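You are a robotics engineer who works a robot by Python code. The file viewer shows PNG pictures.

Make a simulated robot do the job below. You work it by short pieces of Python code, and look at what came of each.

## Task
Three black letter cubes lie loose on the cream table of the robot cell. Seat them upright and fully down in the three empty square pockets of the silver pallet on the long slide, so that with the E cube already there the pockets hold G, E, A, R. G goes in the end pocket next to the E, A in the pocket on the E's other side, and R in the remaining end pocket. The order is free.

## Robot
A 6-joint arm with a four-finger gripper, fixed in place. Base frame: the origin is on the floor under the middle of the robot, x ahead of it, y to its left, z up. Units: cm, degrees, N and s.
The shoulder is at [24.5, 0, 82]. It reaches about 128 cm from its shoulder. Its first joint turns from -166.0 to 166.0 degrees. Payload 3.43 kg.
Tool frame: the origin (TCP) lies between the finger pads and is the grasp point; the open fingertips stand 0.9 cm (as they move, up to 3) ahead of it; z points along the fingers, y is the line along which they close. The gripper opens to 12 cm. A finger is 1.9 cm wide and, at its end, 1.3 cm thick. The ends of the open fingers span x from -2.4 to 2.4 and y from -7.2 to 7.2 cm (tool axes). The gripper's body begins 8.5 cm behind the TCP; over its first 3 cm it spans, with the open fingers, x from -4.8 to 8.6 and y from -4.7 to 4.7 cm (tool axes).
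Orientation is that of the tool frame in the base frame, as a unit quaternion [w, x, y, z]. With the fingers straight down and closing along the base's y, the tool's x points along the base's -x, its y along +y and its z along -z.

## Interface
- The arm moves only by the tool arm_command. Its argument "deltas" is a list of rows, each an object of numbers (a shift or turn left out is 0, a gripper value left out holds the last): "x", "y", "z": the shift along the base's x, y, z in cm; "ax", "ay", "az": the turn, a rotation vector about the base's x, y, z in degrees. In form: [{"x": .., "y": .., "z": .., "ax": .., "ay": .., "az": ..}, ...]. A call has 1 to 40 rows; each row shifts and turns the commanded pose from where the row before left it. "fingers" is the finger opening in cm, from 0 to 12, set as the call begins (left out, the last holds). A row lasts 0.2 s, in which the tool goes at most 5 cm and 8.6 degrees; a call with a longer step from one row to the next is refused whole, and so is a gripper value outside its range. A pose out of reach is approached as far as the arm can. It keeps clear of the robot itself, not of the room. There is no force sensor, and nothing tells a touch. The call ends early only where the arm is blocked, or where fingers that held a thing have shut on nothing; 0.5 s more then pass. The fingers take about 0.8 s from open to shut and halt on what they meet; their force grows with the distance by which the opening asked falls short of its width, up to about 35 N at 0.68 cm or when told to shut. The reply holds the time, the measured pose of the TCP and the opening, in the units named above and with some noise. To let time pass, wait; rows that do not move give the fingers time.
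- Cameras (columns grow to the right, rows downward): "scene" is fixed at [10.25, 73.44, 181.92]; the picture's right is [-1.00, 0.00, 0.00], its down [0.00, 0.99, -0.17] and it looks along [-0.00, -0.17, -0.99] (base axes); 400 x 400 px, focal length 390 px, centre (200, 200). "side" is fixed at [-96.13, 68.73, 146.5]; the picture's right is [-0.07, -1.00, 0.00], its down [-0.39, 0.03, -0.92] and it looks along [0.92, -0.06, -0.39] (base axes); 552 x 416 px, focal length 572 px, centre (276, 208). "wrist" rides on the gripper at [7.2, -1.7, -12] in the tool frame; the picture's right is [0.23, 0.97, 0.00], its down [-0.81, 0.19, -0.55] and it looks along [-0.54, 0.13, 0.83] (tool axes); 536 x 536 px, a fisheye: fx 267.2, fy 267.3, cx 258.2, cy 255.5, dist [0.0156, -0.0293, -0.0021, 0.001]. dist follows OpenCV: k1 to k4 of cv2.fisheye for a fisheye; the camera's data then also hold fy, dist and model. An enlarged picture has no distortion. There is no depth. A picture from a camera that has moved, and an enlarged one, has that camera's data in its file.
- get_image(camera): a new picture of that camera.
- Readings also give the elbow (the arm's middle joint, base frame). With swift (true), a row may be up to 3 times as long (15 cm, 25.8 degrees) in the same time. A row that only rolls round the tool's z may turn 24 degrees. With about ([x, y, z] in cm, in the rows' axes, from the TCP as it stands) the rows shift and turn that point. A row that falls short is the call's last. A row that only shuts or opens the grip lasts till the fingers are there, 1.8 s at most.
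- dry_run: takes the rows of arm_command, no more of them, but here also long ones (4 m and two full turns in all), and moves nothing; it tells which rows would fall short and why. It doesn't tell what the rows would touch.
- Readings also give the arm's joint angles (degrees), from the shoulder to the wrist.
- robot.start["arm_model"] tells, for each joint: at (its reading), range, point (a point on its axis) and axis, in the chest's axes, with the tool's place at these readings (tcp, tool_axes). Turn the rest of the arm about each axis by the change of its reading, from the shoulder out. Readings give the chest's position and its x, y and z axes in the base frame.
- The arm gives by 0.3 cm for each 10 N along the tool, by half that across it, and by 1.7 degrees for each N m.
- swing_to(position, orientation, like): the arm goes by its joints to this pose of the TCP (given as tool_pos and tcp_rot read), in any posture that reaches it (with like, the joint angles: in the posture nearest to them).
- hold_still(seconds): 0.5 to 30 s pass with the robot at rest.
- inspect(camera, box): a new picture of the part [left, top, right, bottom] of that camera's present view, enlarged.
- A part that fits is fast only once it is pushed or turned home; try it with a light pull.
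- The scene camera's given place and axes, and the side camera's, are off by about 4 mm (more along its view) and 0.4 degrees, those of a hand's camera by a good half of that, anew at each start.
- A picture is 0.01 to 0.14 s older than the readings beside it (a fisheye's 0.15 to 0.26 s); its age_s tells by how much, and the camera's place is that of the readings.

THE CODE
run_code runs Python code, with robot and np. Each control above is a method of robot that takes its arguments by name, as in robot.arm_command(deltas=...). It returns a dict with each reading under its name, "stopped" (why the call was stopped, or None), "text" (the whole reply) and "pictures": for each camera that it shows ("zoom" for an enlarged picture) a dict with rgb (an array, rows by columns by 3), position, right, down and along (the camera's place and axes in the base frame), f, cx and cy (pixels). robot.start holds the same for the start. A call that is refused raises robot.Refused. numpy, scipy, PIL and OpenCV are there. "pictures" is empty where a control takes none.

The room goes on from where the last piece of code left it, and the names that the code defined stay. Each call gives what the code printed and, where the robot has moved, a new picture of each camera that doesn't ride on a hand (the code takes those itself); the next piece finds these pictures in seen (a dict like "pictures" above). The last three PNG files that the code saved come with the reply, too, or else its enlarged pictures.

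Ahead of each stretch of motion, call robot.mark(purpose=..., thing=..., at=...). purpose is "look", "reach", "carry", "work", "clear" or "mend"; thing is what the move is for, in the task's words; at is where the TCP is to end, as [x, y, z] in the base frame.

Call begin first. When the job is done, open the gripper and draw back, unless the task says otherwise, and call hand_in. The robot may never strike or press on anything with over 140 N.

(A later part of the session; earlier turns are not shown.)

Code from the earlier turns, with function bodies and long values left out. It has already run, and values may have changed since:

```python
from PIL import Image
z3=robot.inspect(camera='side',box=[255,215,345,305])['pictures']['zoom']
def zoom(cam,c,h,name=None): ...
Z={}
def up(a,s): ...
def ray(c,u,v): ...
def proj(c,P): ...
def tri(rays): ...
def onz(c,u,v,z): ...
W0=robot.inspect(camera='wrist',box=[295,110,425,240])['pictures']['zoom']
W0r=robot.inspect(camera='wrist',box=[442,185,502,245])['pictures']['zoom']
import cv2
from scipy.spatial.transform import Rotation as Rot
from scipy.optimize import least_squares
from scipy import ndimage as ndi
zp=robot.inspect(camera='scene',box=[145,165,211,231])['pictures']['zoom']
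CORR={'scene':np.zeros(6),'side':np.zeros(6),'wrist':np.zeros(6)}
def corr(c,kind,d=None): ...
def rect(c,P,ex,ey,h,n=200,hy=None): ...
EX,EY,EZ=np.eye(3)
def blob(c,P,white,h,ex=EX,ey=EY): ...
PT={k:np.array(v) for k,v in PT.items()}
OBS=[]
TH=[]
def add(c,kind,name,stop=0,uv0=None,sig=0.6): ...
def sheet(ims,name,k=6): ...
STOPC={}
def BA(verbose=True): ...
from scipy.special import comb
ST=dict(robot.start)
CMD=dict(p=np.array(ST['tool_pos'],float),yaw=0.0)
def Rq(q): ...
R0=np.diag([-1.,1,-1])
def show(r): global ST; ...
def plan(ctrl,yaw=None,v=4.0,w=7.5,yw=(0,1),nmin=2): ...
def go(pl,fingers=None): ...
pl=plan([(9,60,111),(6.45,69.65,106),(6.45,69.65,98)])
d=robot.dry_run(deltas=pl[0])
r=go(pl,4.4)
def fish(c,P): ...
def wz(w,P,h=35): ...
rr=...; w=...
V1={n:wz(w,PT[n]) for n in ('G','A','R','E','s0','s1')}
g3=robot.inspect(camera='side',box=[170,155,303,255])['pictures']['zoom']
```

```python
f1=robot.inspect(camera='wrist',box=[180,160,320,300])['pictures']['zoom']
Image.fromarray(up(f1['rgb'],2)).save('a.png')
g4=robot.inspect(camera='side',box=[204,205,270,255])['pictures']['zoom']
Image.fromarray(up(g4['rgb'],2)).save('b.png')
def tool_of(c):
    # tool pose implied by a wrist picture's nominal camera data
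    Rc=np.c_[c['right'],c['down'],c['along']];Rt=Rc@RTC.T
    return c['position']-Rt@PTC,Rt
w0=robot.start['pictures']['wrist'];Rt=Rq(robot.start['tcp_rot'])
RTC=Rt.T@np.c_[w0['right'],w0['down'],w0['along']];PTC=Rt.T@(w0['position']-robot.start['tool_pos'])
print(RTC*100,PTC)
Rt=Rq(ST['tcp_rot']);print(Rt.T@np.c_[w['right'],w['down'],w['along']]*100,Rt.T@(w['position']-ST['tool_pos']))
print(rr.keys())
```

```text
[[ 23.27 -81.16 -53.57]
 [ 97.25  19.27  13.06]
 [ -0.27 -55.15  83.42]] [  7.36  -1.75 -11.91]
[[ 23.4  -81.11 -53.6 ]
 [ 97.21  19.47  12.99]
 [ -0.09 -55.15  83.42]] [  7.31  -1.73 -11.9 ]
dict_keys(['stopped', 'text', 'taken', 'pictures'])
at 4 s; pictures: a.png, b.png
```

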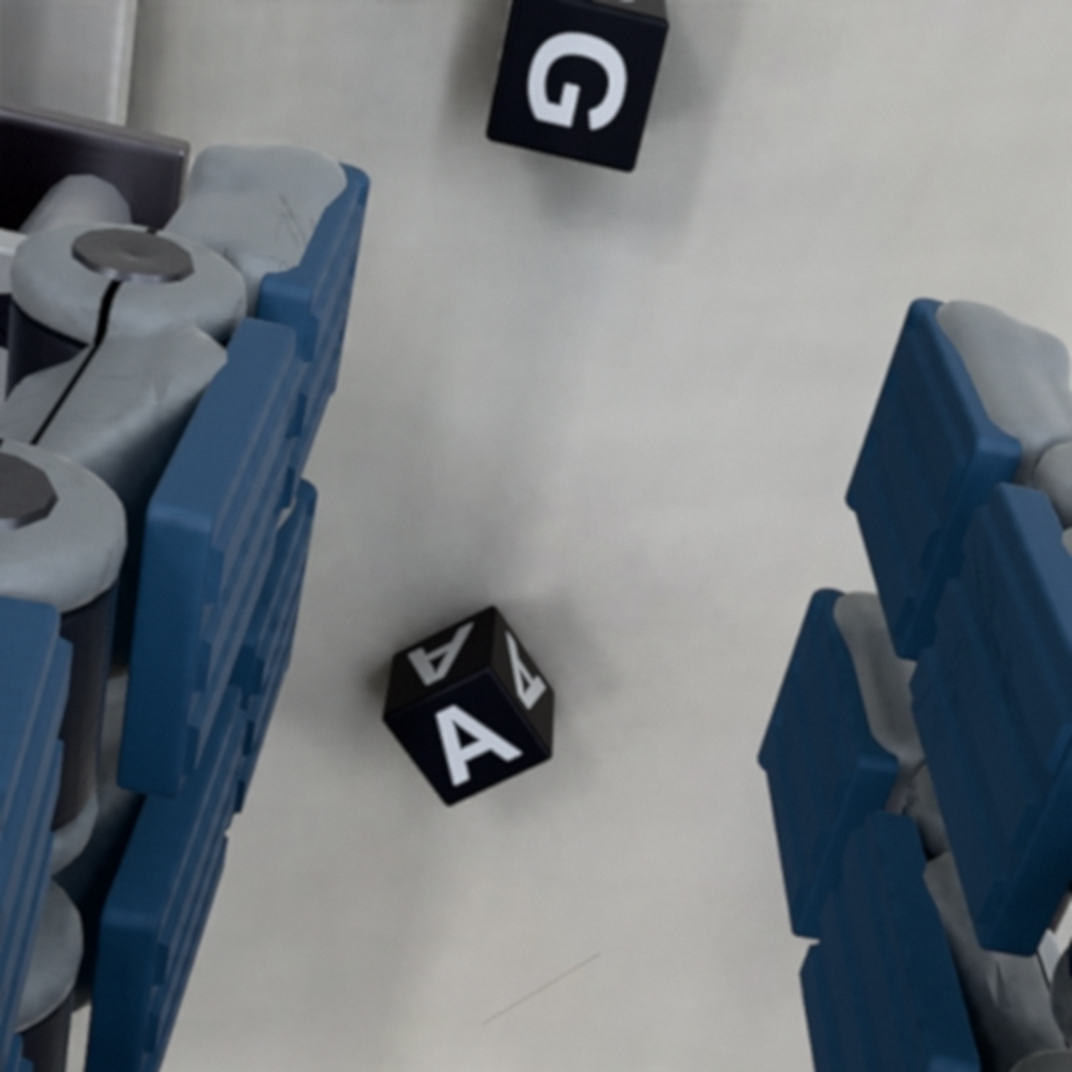

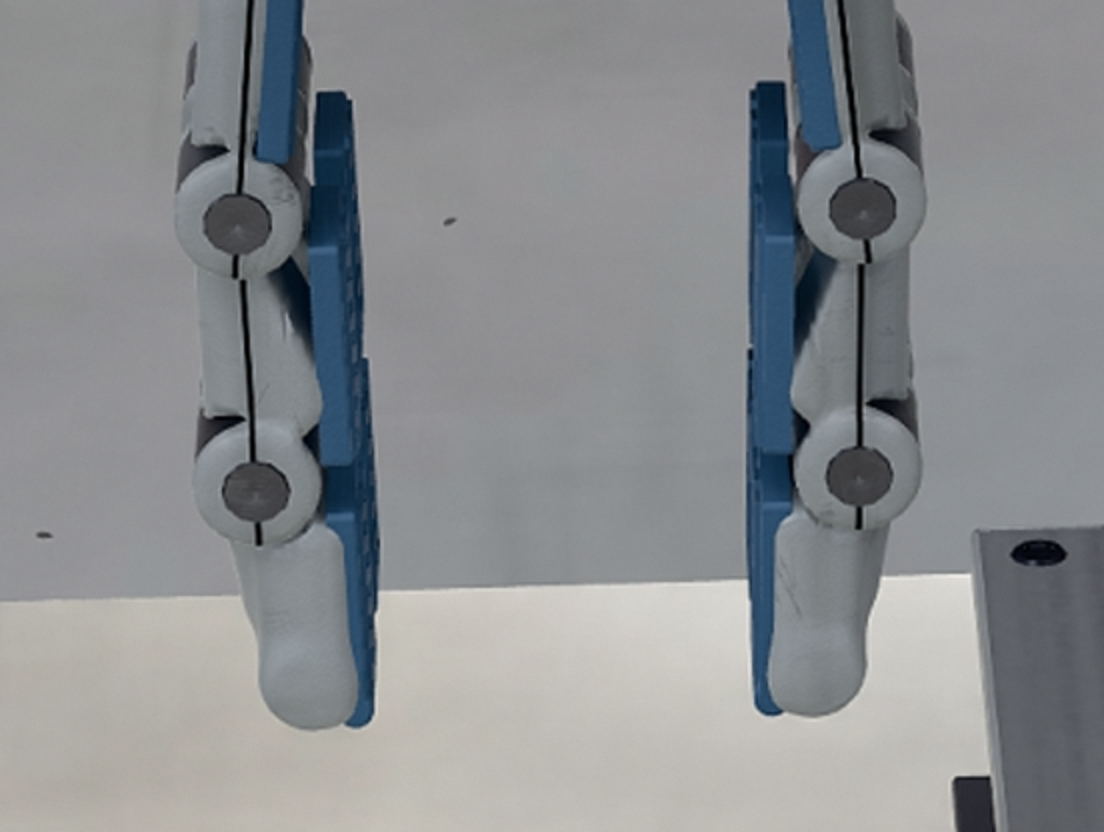

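```python
PTC=np.array([7.335,-1.74,-11.905])
Rt=Rq(ST['tcp_rot']);M=(RTC+Rt.T@np.c_[w['right'],w['down'],w['along']])/2;U,_,Vt=np.linalg.svd(M);RTC=U@Vt
tp,Rt=tool_of(f1);print(tp)
cf=corr(f1,'wrist');cg=corr(g4,'side')
for nm,a,b in [('tip+y',(915,297),(373,727)),('tip-y',(371,170),(755,716)),('cap-y',(133,252),(860,476))]:
    P,e=tri([ray(cf,*np.array(a)/2),ray(cg,*np.array(b)/2)]);print(nm,Rt.T@(P-tp),e)
for a in [(915,297),(845,500),(815,589),(758,762),(371,170),(334,392),(318,485),(290,662)]:
    print(a,Rt.T@(onz(cf,*np.array(a)/2,tp[2]-2.95)-tp))
def onx(c,u,v,x):
    o,d=ray(c,u,v);return o+d*(x-o[0])/d[0]
for b in [(237,224),(863,209),(256,491),(860,476),(373,727),(755,716),(175,220),(927,205)]: print('side',b,Rt.T@(onx(cg,*np.array(b)/2,tp[0]-2.45)-tp))
print('lower plate corner',tri([ray(cf,189/2,141/2),ray(corr(z3,'side'),109,327)]))
ims=[]
YAW={'G':0,'E':0,'A':138.0,'R':57.5}
def axes(a): a=np.radians(a);return np.array([np.cos(a),np.sin(a),0]),np.array([-np.sin(a),np.cos(a),0])
for src in (lambda n:corr(Z['sc'+n],'scene'),lambda n:corr(V1[n],'wrist')):
  for n in 'GEAR':
    im,_=rect(src(n),PT[n],*axes(YAW[n]),1.6,320);im=np.ascontiguousarray((255*(im/255.)**.6).astype('u1'))
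    cv2.rectangle(im,(35,35),(284,284),(255,0,0),1);ims.append(im)
sheet(ims,'a.png',4)
```

```text
[ 6.11 69.78 98.27]
tip+y [2.41 2.2  3.13] [0.02, 0.02]
tip-y [ 2.41 -2.32  3.13] [0.0, 0.0]
cap-y [ 2.57 -3.58 -0.04] [0.01, 0.01]
(915, 297) [2.47 2.18 2.96]
(845, 500) [0.58 2.17 2.95]
(815, 589) [-0.33  2.17  2.95]
(758, 762) [-2.24  2.19  2.95]
(371, 170) [ 2.47 -2.31  2.95]
(334, 392) [ 0.56 -2.3   2.95]
(318, 485) [-0.33 -2.3   2.95]
(290, 662) [-2.16 -2.28  2.94]
side (237, 224) [ 2.46  3.51 -3.4 ]
side (863, 209) [ 2.45 -3.68 -3.39]
side (256, 491) [2.45 3.43 0.  ]
side (860, 476) [ 2.45 -3.59  0.02]
side (373, 727) [2.45 2.17 3.12]
side (755, 716) [ 2.44 -2.31  3.12]
side (175, 220) [ 2.46  4.22 -3.47]
side (927, 205) [ 2.45 -4.41 -3.42]
lower plate corner (array([ 7.38, 64.53, 84.28]), [0.0, 0.0])
at 4 s; pictures: a.png
```

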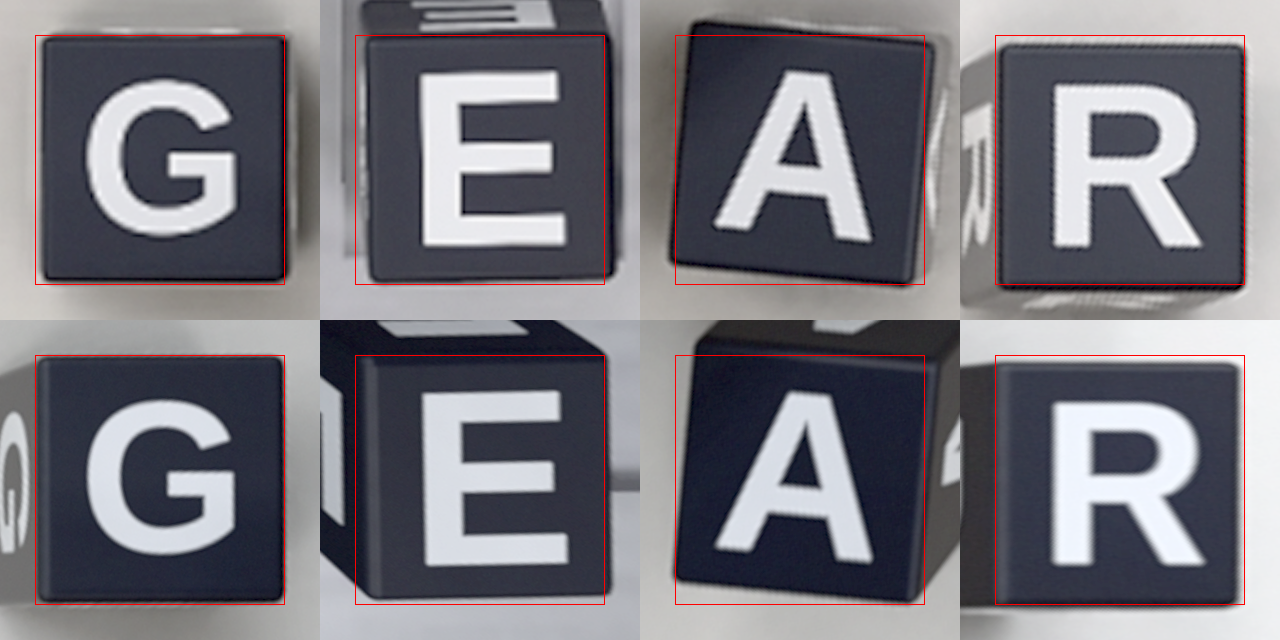

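```python
YAW.update(A=132.3,R=57.4,E=1.0)
r=go(plan([(6.75,69.63,83.3)],v=3.5))
w=robot.get_image(camera='wrist')['pictures']['wrist'];print(tool_of(w)[0])
V2={n:wz(w,PT[n],45) for n in ('G','A','R')}
for n,c in V2.items(): add(c,'wrist',n,2)
TH.clear();BA()
f2=robot.inspect(camera='wrist',box=[180,140,320,280])['pictures']['zoom']
Image.fromarray(up(f2['rgb'],2)).save('a.png')
```

```text
t 5.3 pos [6.39, 69.66, 83.45] rotvec [ 0.11  0.11 -0.11] w 4.45 stopped None cmd {'p': array([ 6.75, 69.63, 83.3 ]), 'yaw': 0.0} [-105.6, 26.5, 0.0, 115.1, -0.6, 89.9, 105.6]
[ 6.57 69.52 83.52]
wrist G [194.66 315.79] area 0.496 [ 7.5  69.05 79.18]
wrist A [265.02 237.14] area 1.140 [19.48 70.27 79.18]
wrist R [184.29 222.8 ] area 1.547 [13.52 94.15 79.18]
scene [ 0.28 -0.22  0.24  0.13 -0.37  0.23] +- [0.26 0.22 0.28 0.13 0.17 0.1 ]
side [ 0.27  0.14  0.51 -0.04 -0.21 -0.04] +- [0.24 0.22 0.35 0.08 0.12 0.06]
wrist [ 0.13  0.12  0.02 -0.65 -0.33  0.08] +- [0.16 0.16 0.24 0.12 0.09 0.1 ]
s0 [22.44 49.99 88.34] +- [0.22 0.18 0.23]
s1 [ 9.22 50.02 88.33] +- [0.21 0.17 0.23]
s2 [ 9.23 63.17 88.33] +- [0.21 0.18 0.23]
s3 [22.41 63.19 88.33] +- [0.22 0.18 0.23]
E [13.89 56.6  90.56] +- [0.21 0.17 0.23]
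G [ 7.28 69.54 79.27] +- [0.22 0.18 0.25]
A [20.05 70.32 79.26] +- [0.23 0.19 0.25]
R [13.98 94.32 79.27] +- [0.22 0.23 0.25]
stop 0 [ 0.    0.01 -0.01 -0.    0.04 -0.06]
stop 1 [-0.14  0.08  0.12 -0.03  0.   -0.07]
stop 2 [ 0.25 -0.24 -0.06 -0.01 -0.09  1.01]
rms 7.514314813517006 [('wrist', 'G', 1, array([-1.9 ,  3.14])), ('wrist', 'A', 1, array([ 0.78, -3.23])), ('wrist', 's0', 1, array([ 1.79, -2.36])), ('wrist', 'G', 2, array([43.61, -4.68])), ('wrist', 'A', 2, array([-3.88, 38.82]))]
at 5 s; pictures: scene, side, a.png
```

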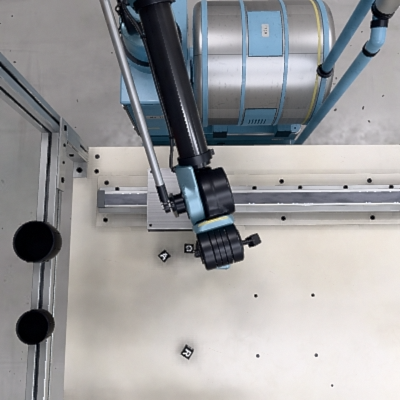

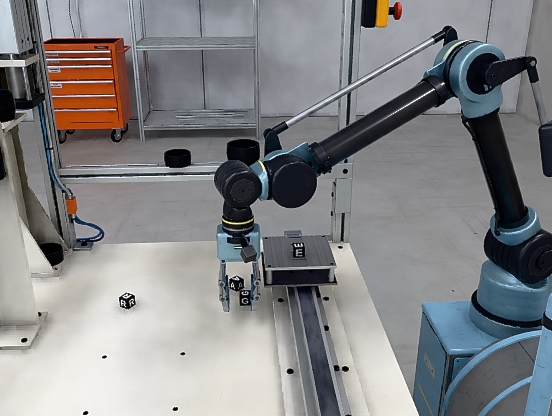

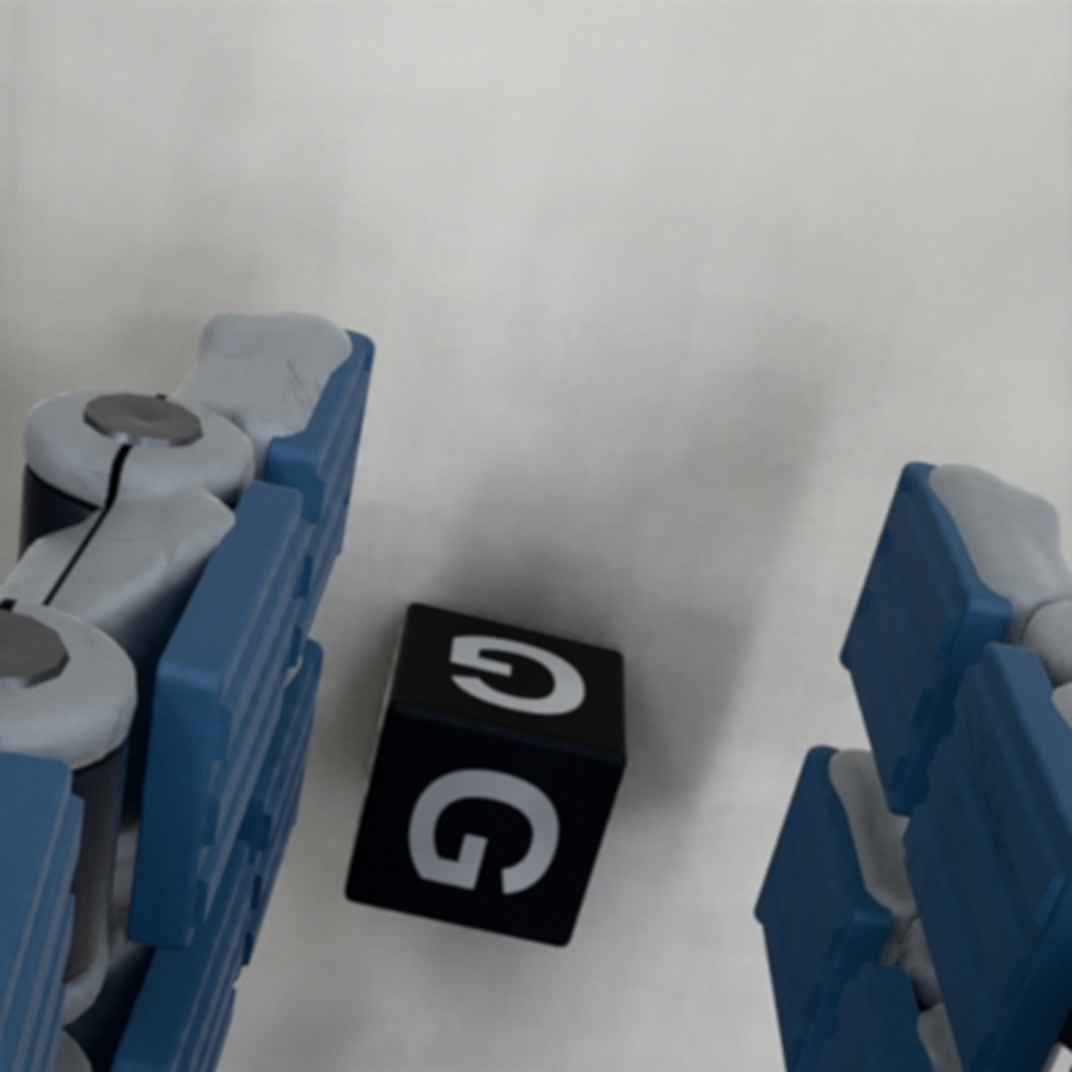

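```python
OBS[:]=[o for o in OBS if o['stop']!=2];STOPC.pop(2,None);BA()
w=robot.get_image(camera='wrist')['pictures']['wrist'];print(tool_of(w)[0])
Image.fromarray(up(w['rgb'],2)).save('a.png')
s1_=robot.inspect(camera='scene',box=[135,160,245,270])['pictures']['zoom']
Image.fromarray(up(s1_['rgb'],2)).save('b.png')
s2_=robot.inspect(camera='side',box=[195,220,342,330])['pictures']['zoom']
Image.fromarray(up(s2_['rgb'],2)).save('c.png')
```

```text
scene [-0.13 -0.23  0.07  0.07  0.16  0.14] +- [0.23 0.22 0.24 0.12 0.14 0.09]
side [ 0.16  0.28 -0.29 -0.1  -0.19 -0.03] +- [0.22 0.22 0.27 0.08 0.1  0.06]
wrist [ 0.11  0.07 -0.09 -0.12 -0.11  0.1 ] +- [0.16 0.15 0.24 0.09 0.07 0.09]
s0 [21.97 50.09 88.2 ] +- [0.21 0.17 0.22]
s1 [ 8.76 50.07 88.2 ] +- [0.2  0.16 0.22]
s2 [ 8.75 63.28 88.2 ] +- [0.2  0.16 0.22]
s3 [21.96 63.3  88.2 ] +- [0.2  0.17 0.22]
E [13.45 56.69 90.44] +- [0.2  0.16 0.22]
G [ 6.7  69.68 79.18] +- [0.2  0.17 0.23]
A [19.49 70.44 79.18] +- [0.21 0.17 0.23]
R [13.43 94.52 79.18] +- [0.21 0.19 0.23]
stop 0 [ 0.01  0.01 -0.   -0.01  0.   -0.02]
stop 1 [-0.   -0.    0.    0.   -0.02  0.04]
rms 0.23866452303564212 []
[ 6.57 69.52 83.52]
at 5 s; pictures: a.png, b.png, c.png
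```

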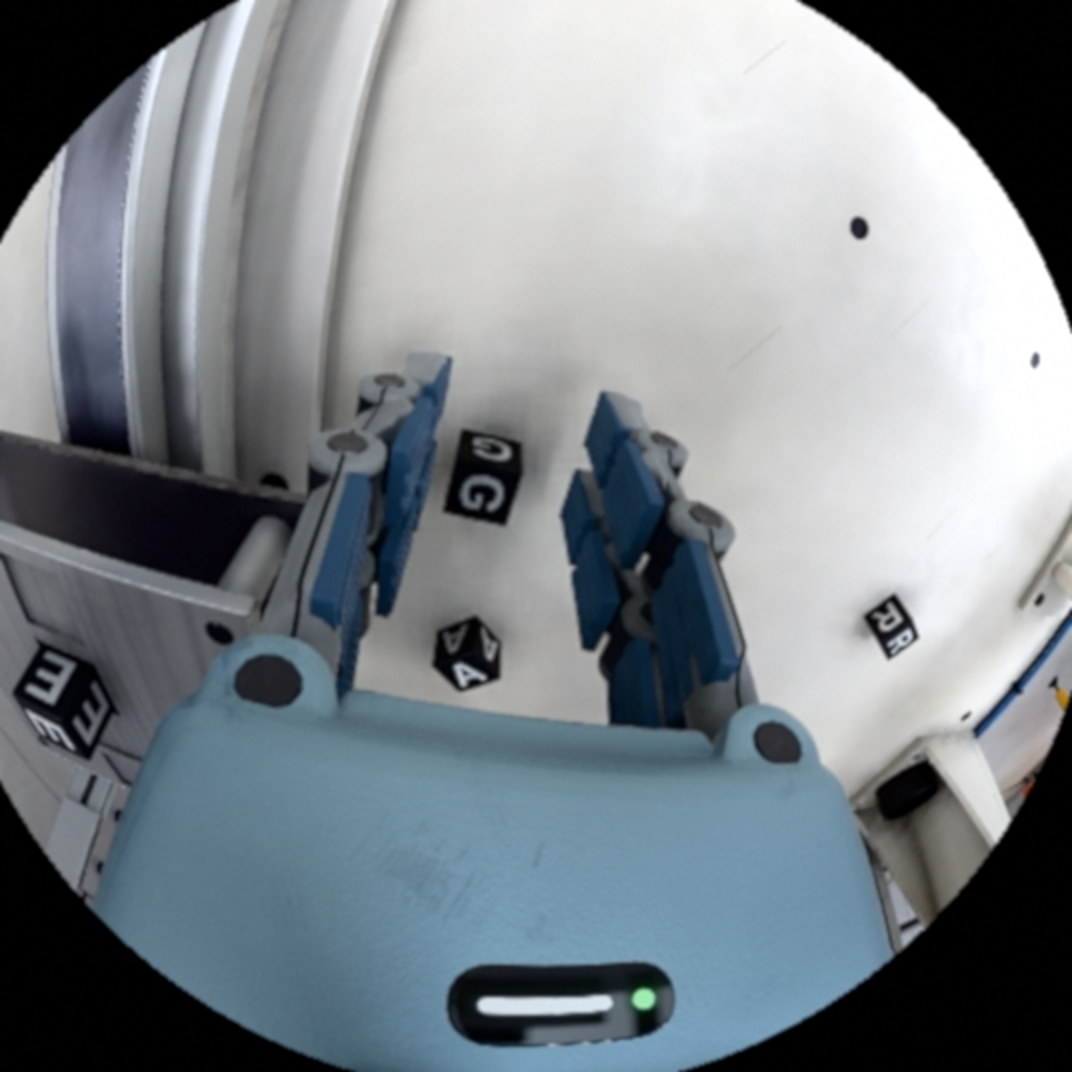

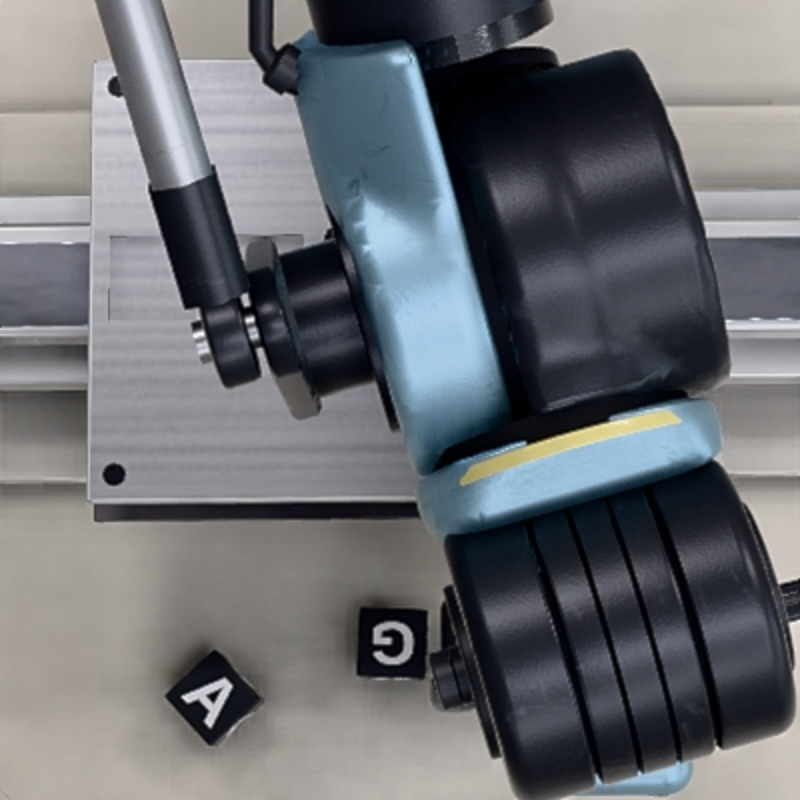

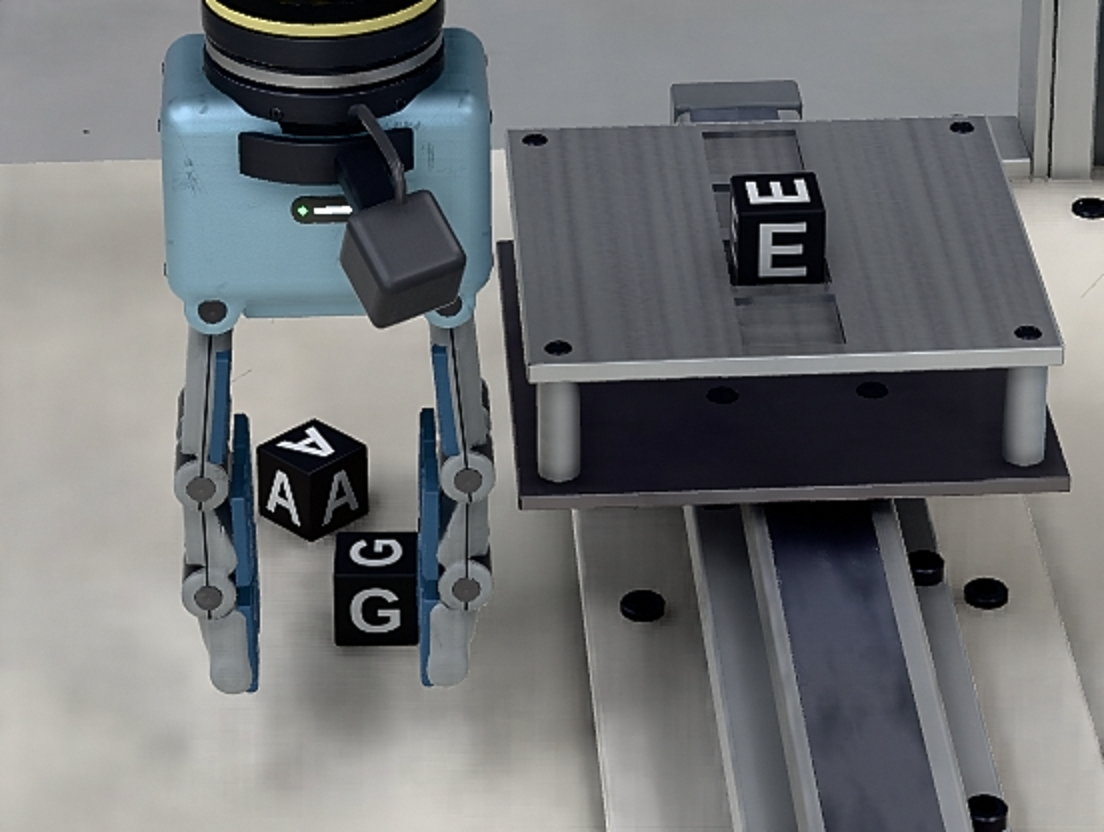

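```python
PT['G2']=onz(corr(s1_,'scene'),393/2,643/2,79.18);print(PT['G2'])
zs=zoom('scene',(189,248),20);zd=zoom('side',(245,297),20)
add(zs,'scene','G2');add(zd,'side','G2')
V2={n:wz(w,PT[n],45) for n in ('G2','A','R','s2')}
for n,c in V2.items(): print(c['position'],c['age_s']);add(c,'wrist',n,2)
for n in ('s0','s1','s2','s3','E','A'):
    cc=corr(s2_,'side');uv,ar,im=blob(cc,PT[n],n in 'EA',1.6 if n in 'EA' else .85);print('chk',n,onz(cc,*uv,PT[n][2])-PT[n])
print(tool_of(w)[0],np.degrees(Rot.from_matrix(tool_of(w)[1]@R0.T).as_rotvec()))
sheet(TH,'a.png');TH.clear()
cs=corr(s2_,'side')
for b in [(209,598),(466,594),(202,488),(468,481),(213,310)]: print(b,onx(cs,*np.array(b)/2,6.45-2.5))
for b in [(96,521),(410,520)]: print('lowplate',onz(corr(s1_,'scene'),*np.array(b)/2,83.8))
for b in [(519,497),(520,509),(1070,477),(1070,490),(529,365),(529,381)]: print('lowplate side',onx(cs,*np.array(b)/2,7.4 if b[1]>400 else 7.86))
```

```text
[12.97 68.5  79.18]
scene G2 [200.96 203.48] area 1.135 [12.95 68.49 79.18]
side G2 [277.77 169.24] area 1.120 [13.   68.48 79.18]
[-0.73 67.79 95.45] 0.202
wrist G2 [174.83 285.86] area 0.013 [13.91 67.22 79.18]
[-0.73 67.79 95.45] 0.202
wrist A [265.05 237.14] area 1.140 [19.48 70.27 79.18]
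[-0.73 67.79 95.45] 0.202
wrist R [184.3 222.8] area 1.548 [13.52 94.15 79.18]
[-0.73 67.79 95.45] 0.202
wrist s2 [311.2  221.98] area 0.452 [ 8.75 63.24 88.2 ]
chk s0 [-0.01 -0.    0.  ]
chk s1 [0.01 0.   0.  ]
chk s2 [0.01 0.01 0.  ]
chk s3 [ 0. -0.  0.]
chk E [-0.    0.01  0.  ]
chk A [-0.  0.  0.]
[ 6.57 69.52 83.52] [ 0.1   0.19 -0.21]
(209, 598) [ 3.95 73.07 83.48]
(466, 594) [ 3.95 66.09 83.33]
(202, 488) [ 3.95 73.13 86.93]
(468, 481) [ 3.95 65.99 86.87]
(213, 310) [ 3.95 72.64 92.33]
lowplate [23.11 64.44 83.8 ]
lowplate [12.25 64.49 83.8 ]
lowplate side [ 7.4  64.48 84.26]
lowplate side [ 7.4  64.46 83.87]
lowplate side [ 7.4  48.95 84.3 ]
lowplate side [ 7.4  48.93 83.88]
lowplate side [ 7.86 64.15 88.19]
lowplate side [ 7.86 64.15 87.69]
at 5 s; pictures: a.png
```

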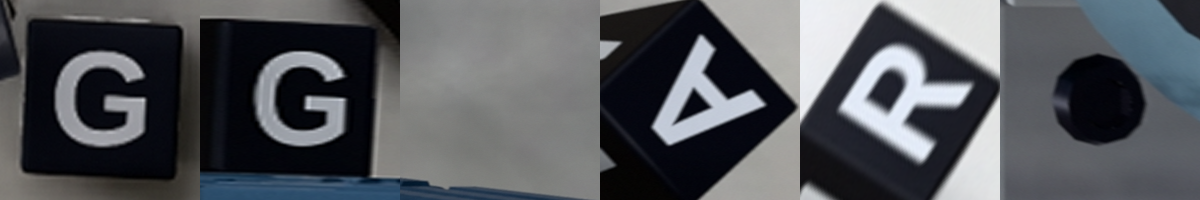

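```python
OBS[:]=[o for o in OBS if o['stop']!=2 and o['name']!='G2']
show(robot.hold_still(seconds=0.5))
w=robot.get_image(camera='wrist')['pictures']['wrist'];print(tool_of(w)[0],np.degrees(Rot.from_matrix(tool_of(w)[1]@R0.T).as_rotvec()))
zs=zoom('scene',(189,248),20);zd=zoom('side',(245,297),20)
add(zs,'scene','G2');add(zd,'side','G2')
V2={n:wz(w,PT[n],45) for n in ('G2','A','R','s2')}
for n,c in V2.items(): add(c,'wrist',n,2)
sheet(TH,'a.png');TH.clear()
Image.fromarray(up(w['rgb'],2)).save('b.png')
```

```text
t 5.8 pos [6.4, 69.66, 83.46] rotvec [ 0.11  0.11 -0.11] w 4.45 stopped None cmd {'p': array([ 6.75, 69.63, 83.3 ]), 'yaw': 0.0} [-105.6, 26.5, 0.0, 115.1, -0.6, 90.0, 105.6]
[ 6.58 69.52 83.54] [ 0.08  0.18 -0.21]
scene G2 [183.96 200.39] area 1.135 [13.4  68.4  79.18]
side G2 [280.87 159.63] area 1.127 [13.39 68.41 79.18]
wrist G2 [252.11 278.85] area 1.137 [13.56 68.26 79.18]
wrist A [264.45 242.41] area 1.155 [19.65 70.28 79.18]
wrist R [186.78 225.88] area 1.582 [13.67 94.36 79.18]
wrist s2 [304.45 234.6 ] area 0.460 [ 8.92 63.15 88.2 ]
at 6 s; pictures: scene, side, a.png, b.png
```

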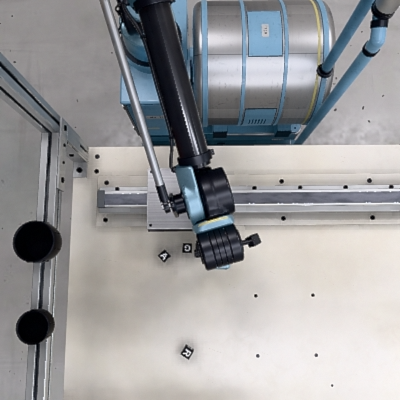

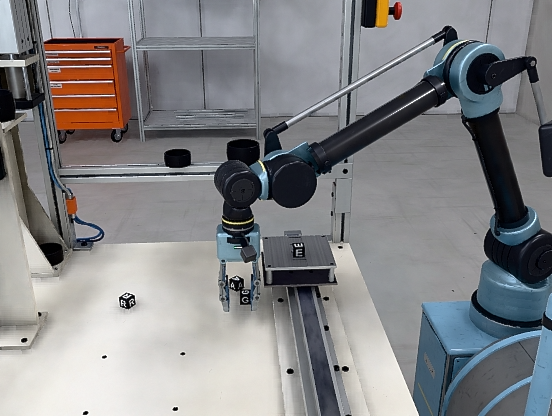

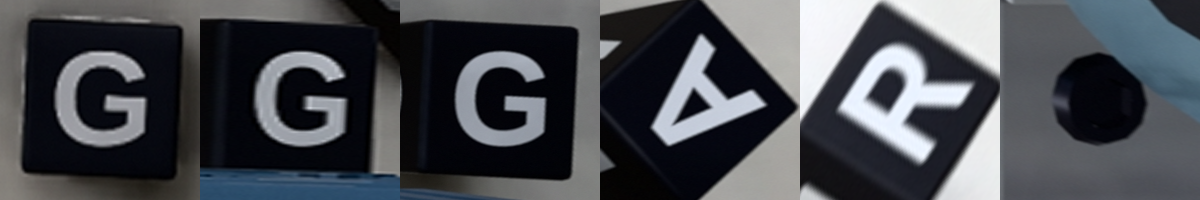

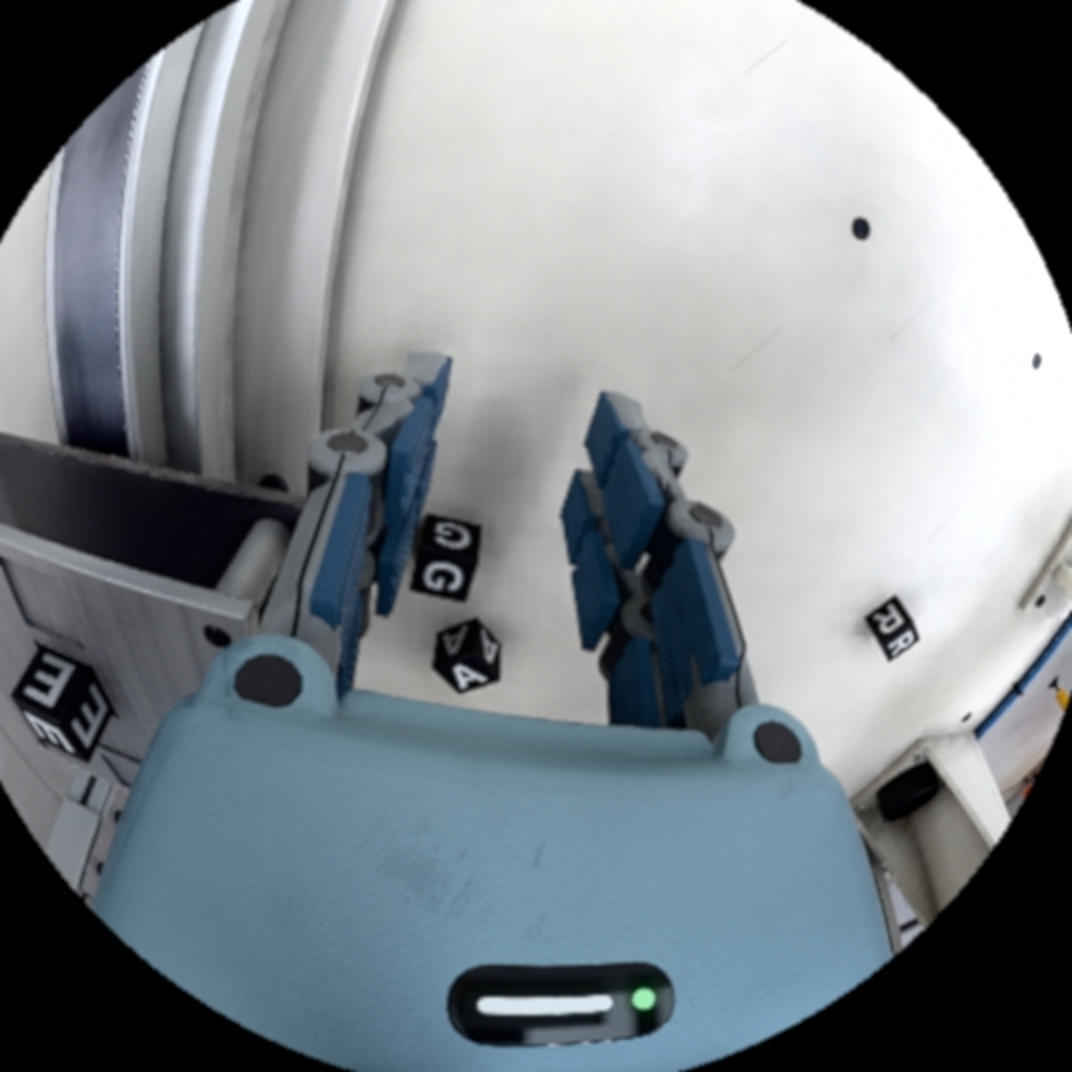

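```python
PT['G2']=np.array([13.395,68.405,79.18])
# camera -> finger frame, from stop 1
tp1,Rt1=tool_of(f1);cf=corr(f1,'wrist');tp1=tp1+Rt1@np.array([0.03,-0.065,0])
Rc=np.c_[cf['right'],cf['down'],cf['along']];RCT=Rc.T@Rt1;PCT=Rc.T@(tp1-cf['position'])
def tool_true(cc):
    Rc=np.c_[cc['right'],cc['down'],cc['along']];return cc['position']+Rc@PCT,Rc@RCT
def rv(R): return np.degrees(Rot.from_matrix(R@R0.T).as_rotvec())
def locate(names,h=40):
    w=robot.get_image(camera='wrist')['pictures']['wrist'];ob=[];ims=[];V={}
    for n in names:
        c=wz(w,PT[n],h);wh=n[0] in 'GEAR';V[n]=c
        uv,ar,im=blob(corr(c,'wrist'),PT[n],wh,1.6 if wh else .85);ims.append(im)
        exp={'G':1.14,'E':1.48,'A':1.14,'R':1.45,'s':.455}[n[0]]
        if uv is None or abs(ar/exp-1)>.12: print('skip',n,ar);continue
        ob.append((c,n,uv))
    def res(d): return np.concatenate([(proj(corr(c,None,CORR['wrist']+d),PT[n])[0]-uv)/c['f']*np.linalg.norm(PT[n]-c['position'])/.012 for c,n,uv in ob]+[d/[.15,.15,.15,.12,.12,.12]])
    s=least_squares(res,np.zeros(6));d=CORR['wrist']+s.x
    p,R=tool_true(corr(w,None,d));print('tool',p,rv(R),'d',s.x,'res',s.fun[:-6])
    return dict(w=w,d=d,p=p,R=R,ims=ims,V=V)
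L=locate(['G2','A','R','s2'])
CMD['lean']=0.
def Rcmd(y,l): return Rot.from_euler('x',l,degrees=True)*Rot.from_euler('z',y,degrees=True)
def move(ctrl,yaw=None,lean=None,fingers=None,lw=(0,1),settle=2,check=False,**k):
    rows,P,Y=plan(ctrl,yaw,**k);n=len(rows)
    u=np.clip((np.linspace(0,1,n+1)-lw[0])/(lw[1]-lw[0]),0,1);u=u*u*(3-2*u)
    Ln=CMD['lean']+(0 if lean is None else lean-CMD['lean'])*u
    for i,r_ in enumerate(rows):
        a=(Rcmd(Y[i+1],Ln[i+1])*Rcmd(Y[i],Ln[i]).inv()).as_rotvec(degrees=True)
        r_.update(ax=float(a[0]),ay=float(a[1]),az=float(a[2]))
    if check:
        print(np.c_[P,Y,Ln]);print(robot.dry_run(deltas=rows)['text']);return
    rows=(rows+[dict(x=0.)]*settle)[:40]
    CMD['lean']=float(Ln[-1])
    return go((rows,P,Y),fingers)
off=CMD['p']-L['p'];print('off',off)
robot.mark(purpose='reach',thing='G cube',at=[13.1,68.72,80.6])
r=move([np.array([13.1,68.98,83.1])+off],lean=-5,fingers=3.5,v=2.0)
L=locate(['G2','A','R'])
f2=robot.inspect(camera='wrist',box=[180,140,320,280])['pictures']['zoom']
Image.fromarray(up(f2['rgb'],1.5)).save('a.png')
s2_=robot.inspect(camera='side',box=[195,235,308,320])['pictures']['zoom']
Image.fromarray(up(s2_['rgb'],2)).save('b.png')
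```

```text
tool [ 6.36 69.59 83.54] [ 0.06  0.12 -0.1 ] d [ 0.16 -0.14 -0.09 -0.05  0.04 -0.12] res [ 0.25  0.21 -0.14  0.31  0.05 -0.21 -0.08 -0.27]
off [ 0.39  0.04 -0.24]
t 7.4 pos [13.21, 69.08, 82.86] rotvec [-4.81  0.11  0.  ] w 3.5 stopped None cmd {'p': array([13.49, 69.02, 82.86]), 'yaw': 0.0, 'lean': -5.0} [-100.1, 26.9, 0.0, 115.8, 0.2, 94.9, 100.1]
tool [13.19 69.05 82.91] [-5.09 -0.03 -0.1 ] d [ 0.05 -0.18  0.07  0.04 -0.   -0.07] res [ 0.23  0.15 -0.24 -0.07  0.02 -0.11]
at 7 s; pictures: scene, side, a.png, b.png
```

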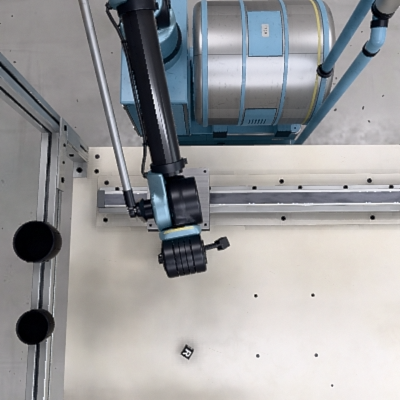

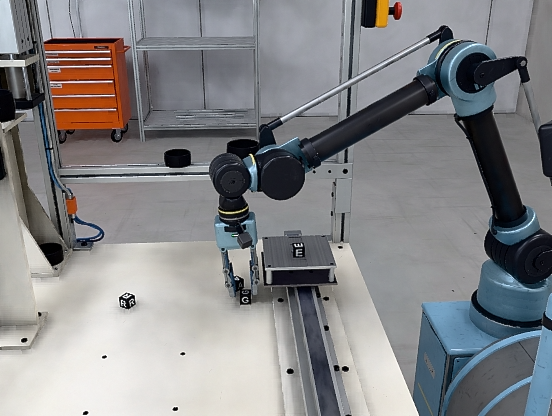

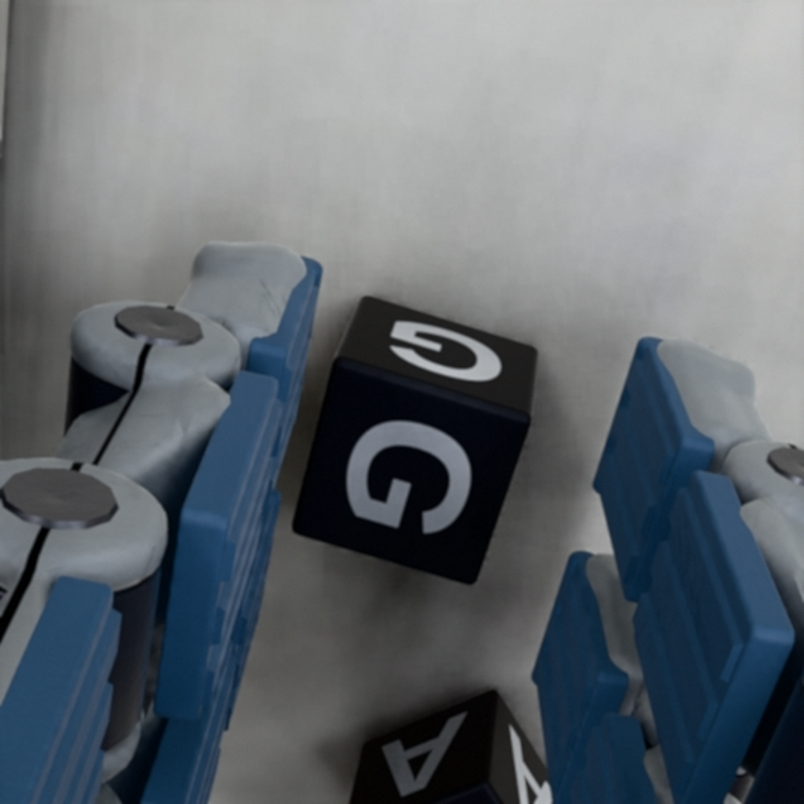

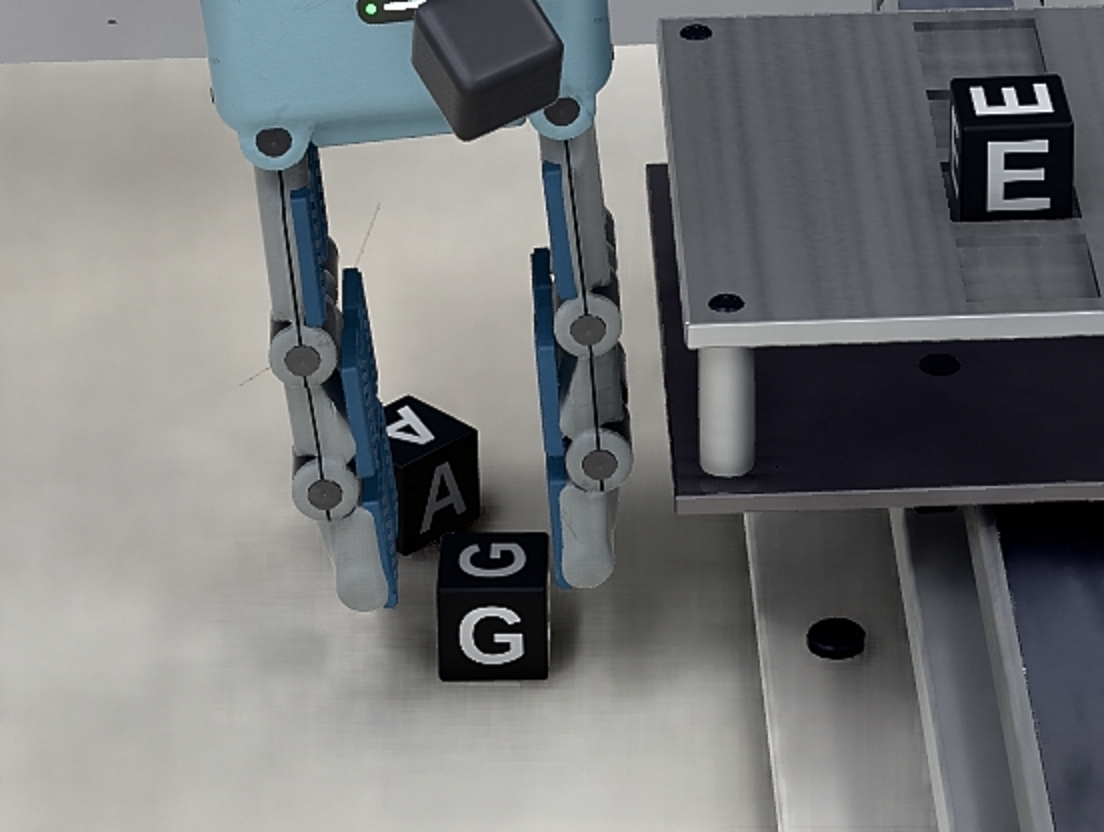

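```python
LG=L
off=CMD['p']-L['p']
r=move([np.array([13.15,68.7,82.3])+off,np.array([13.15,68.68,80.62])+off],v=1.3,settle=0)
r=robot.arm_command(deltas=[dict(x=0.)]*3,fingers=2.0);show(r)
f2=robot.inspect(camera='wrist',box=[180,150,320,290])['pictures']['zoom']
Image.fromarray(up(f2['rgb'],1.5)).save('a.png')
s2_=robot.inspect(camera='side',box=[195,235,308,320])['pictures']['zoom']
Image.fromarray(up(s2_['rgb'],2)).save('b.png')
im,_=rect(corr(LG['V']['G2'],None,LG['d']),PT['G2'],*axes(-2.7),1.6,640);im=np.ascontiguousarray((255*(im/255.)**.6).astype('u1'))
cv2.rectangle(im,(70,70),(569,569),(255,0,0),1);Image.fromarray(im).save('c.png')
```

```text
t 8.2 pos [13.18, 68.68, 80.45] rotvec [-4.81  0.    0.  ] w 3.5 stopped None cmd {'p': array([13.44, 68.65, 80.57]), 'yaw': 0.0, 'lean': -5.0} [-100.2, 27.6, 0.0, 118.8, 0.2, 94.9, 100.3]
t 9.4 pos [13.18, 68.68, 80.41] rotvec [-4.7   0.23  0.  ] w 2.55 stopped None cmd {'p': array([13.44, 68.65, 80.57]), 'yaw': 0.0, 'lean': -5.0} [-100.2, 27.6, 0.0, 118.7, 0.3, 94.8, 100.2]
at 9 s; pictures: scene, side, a.png, b.png, c.png
```

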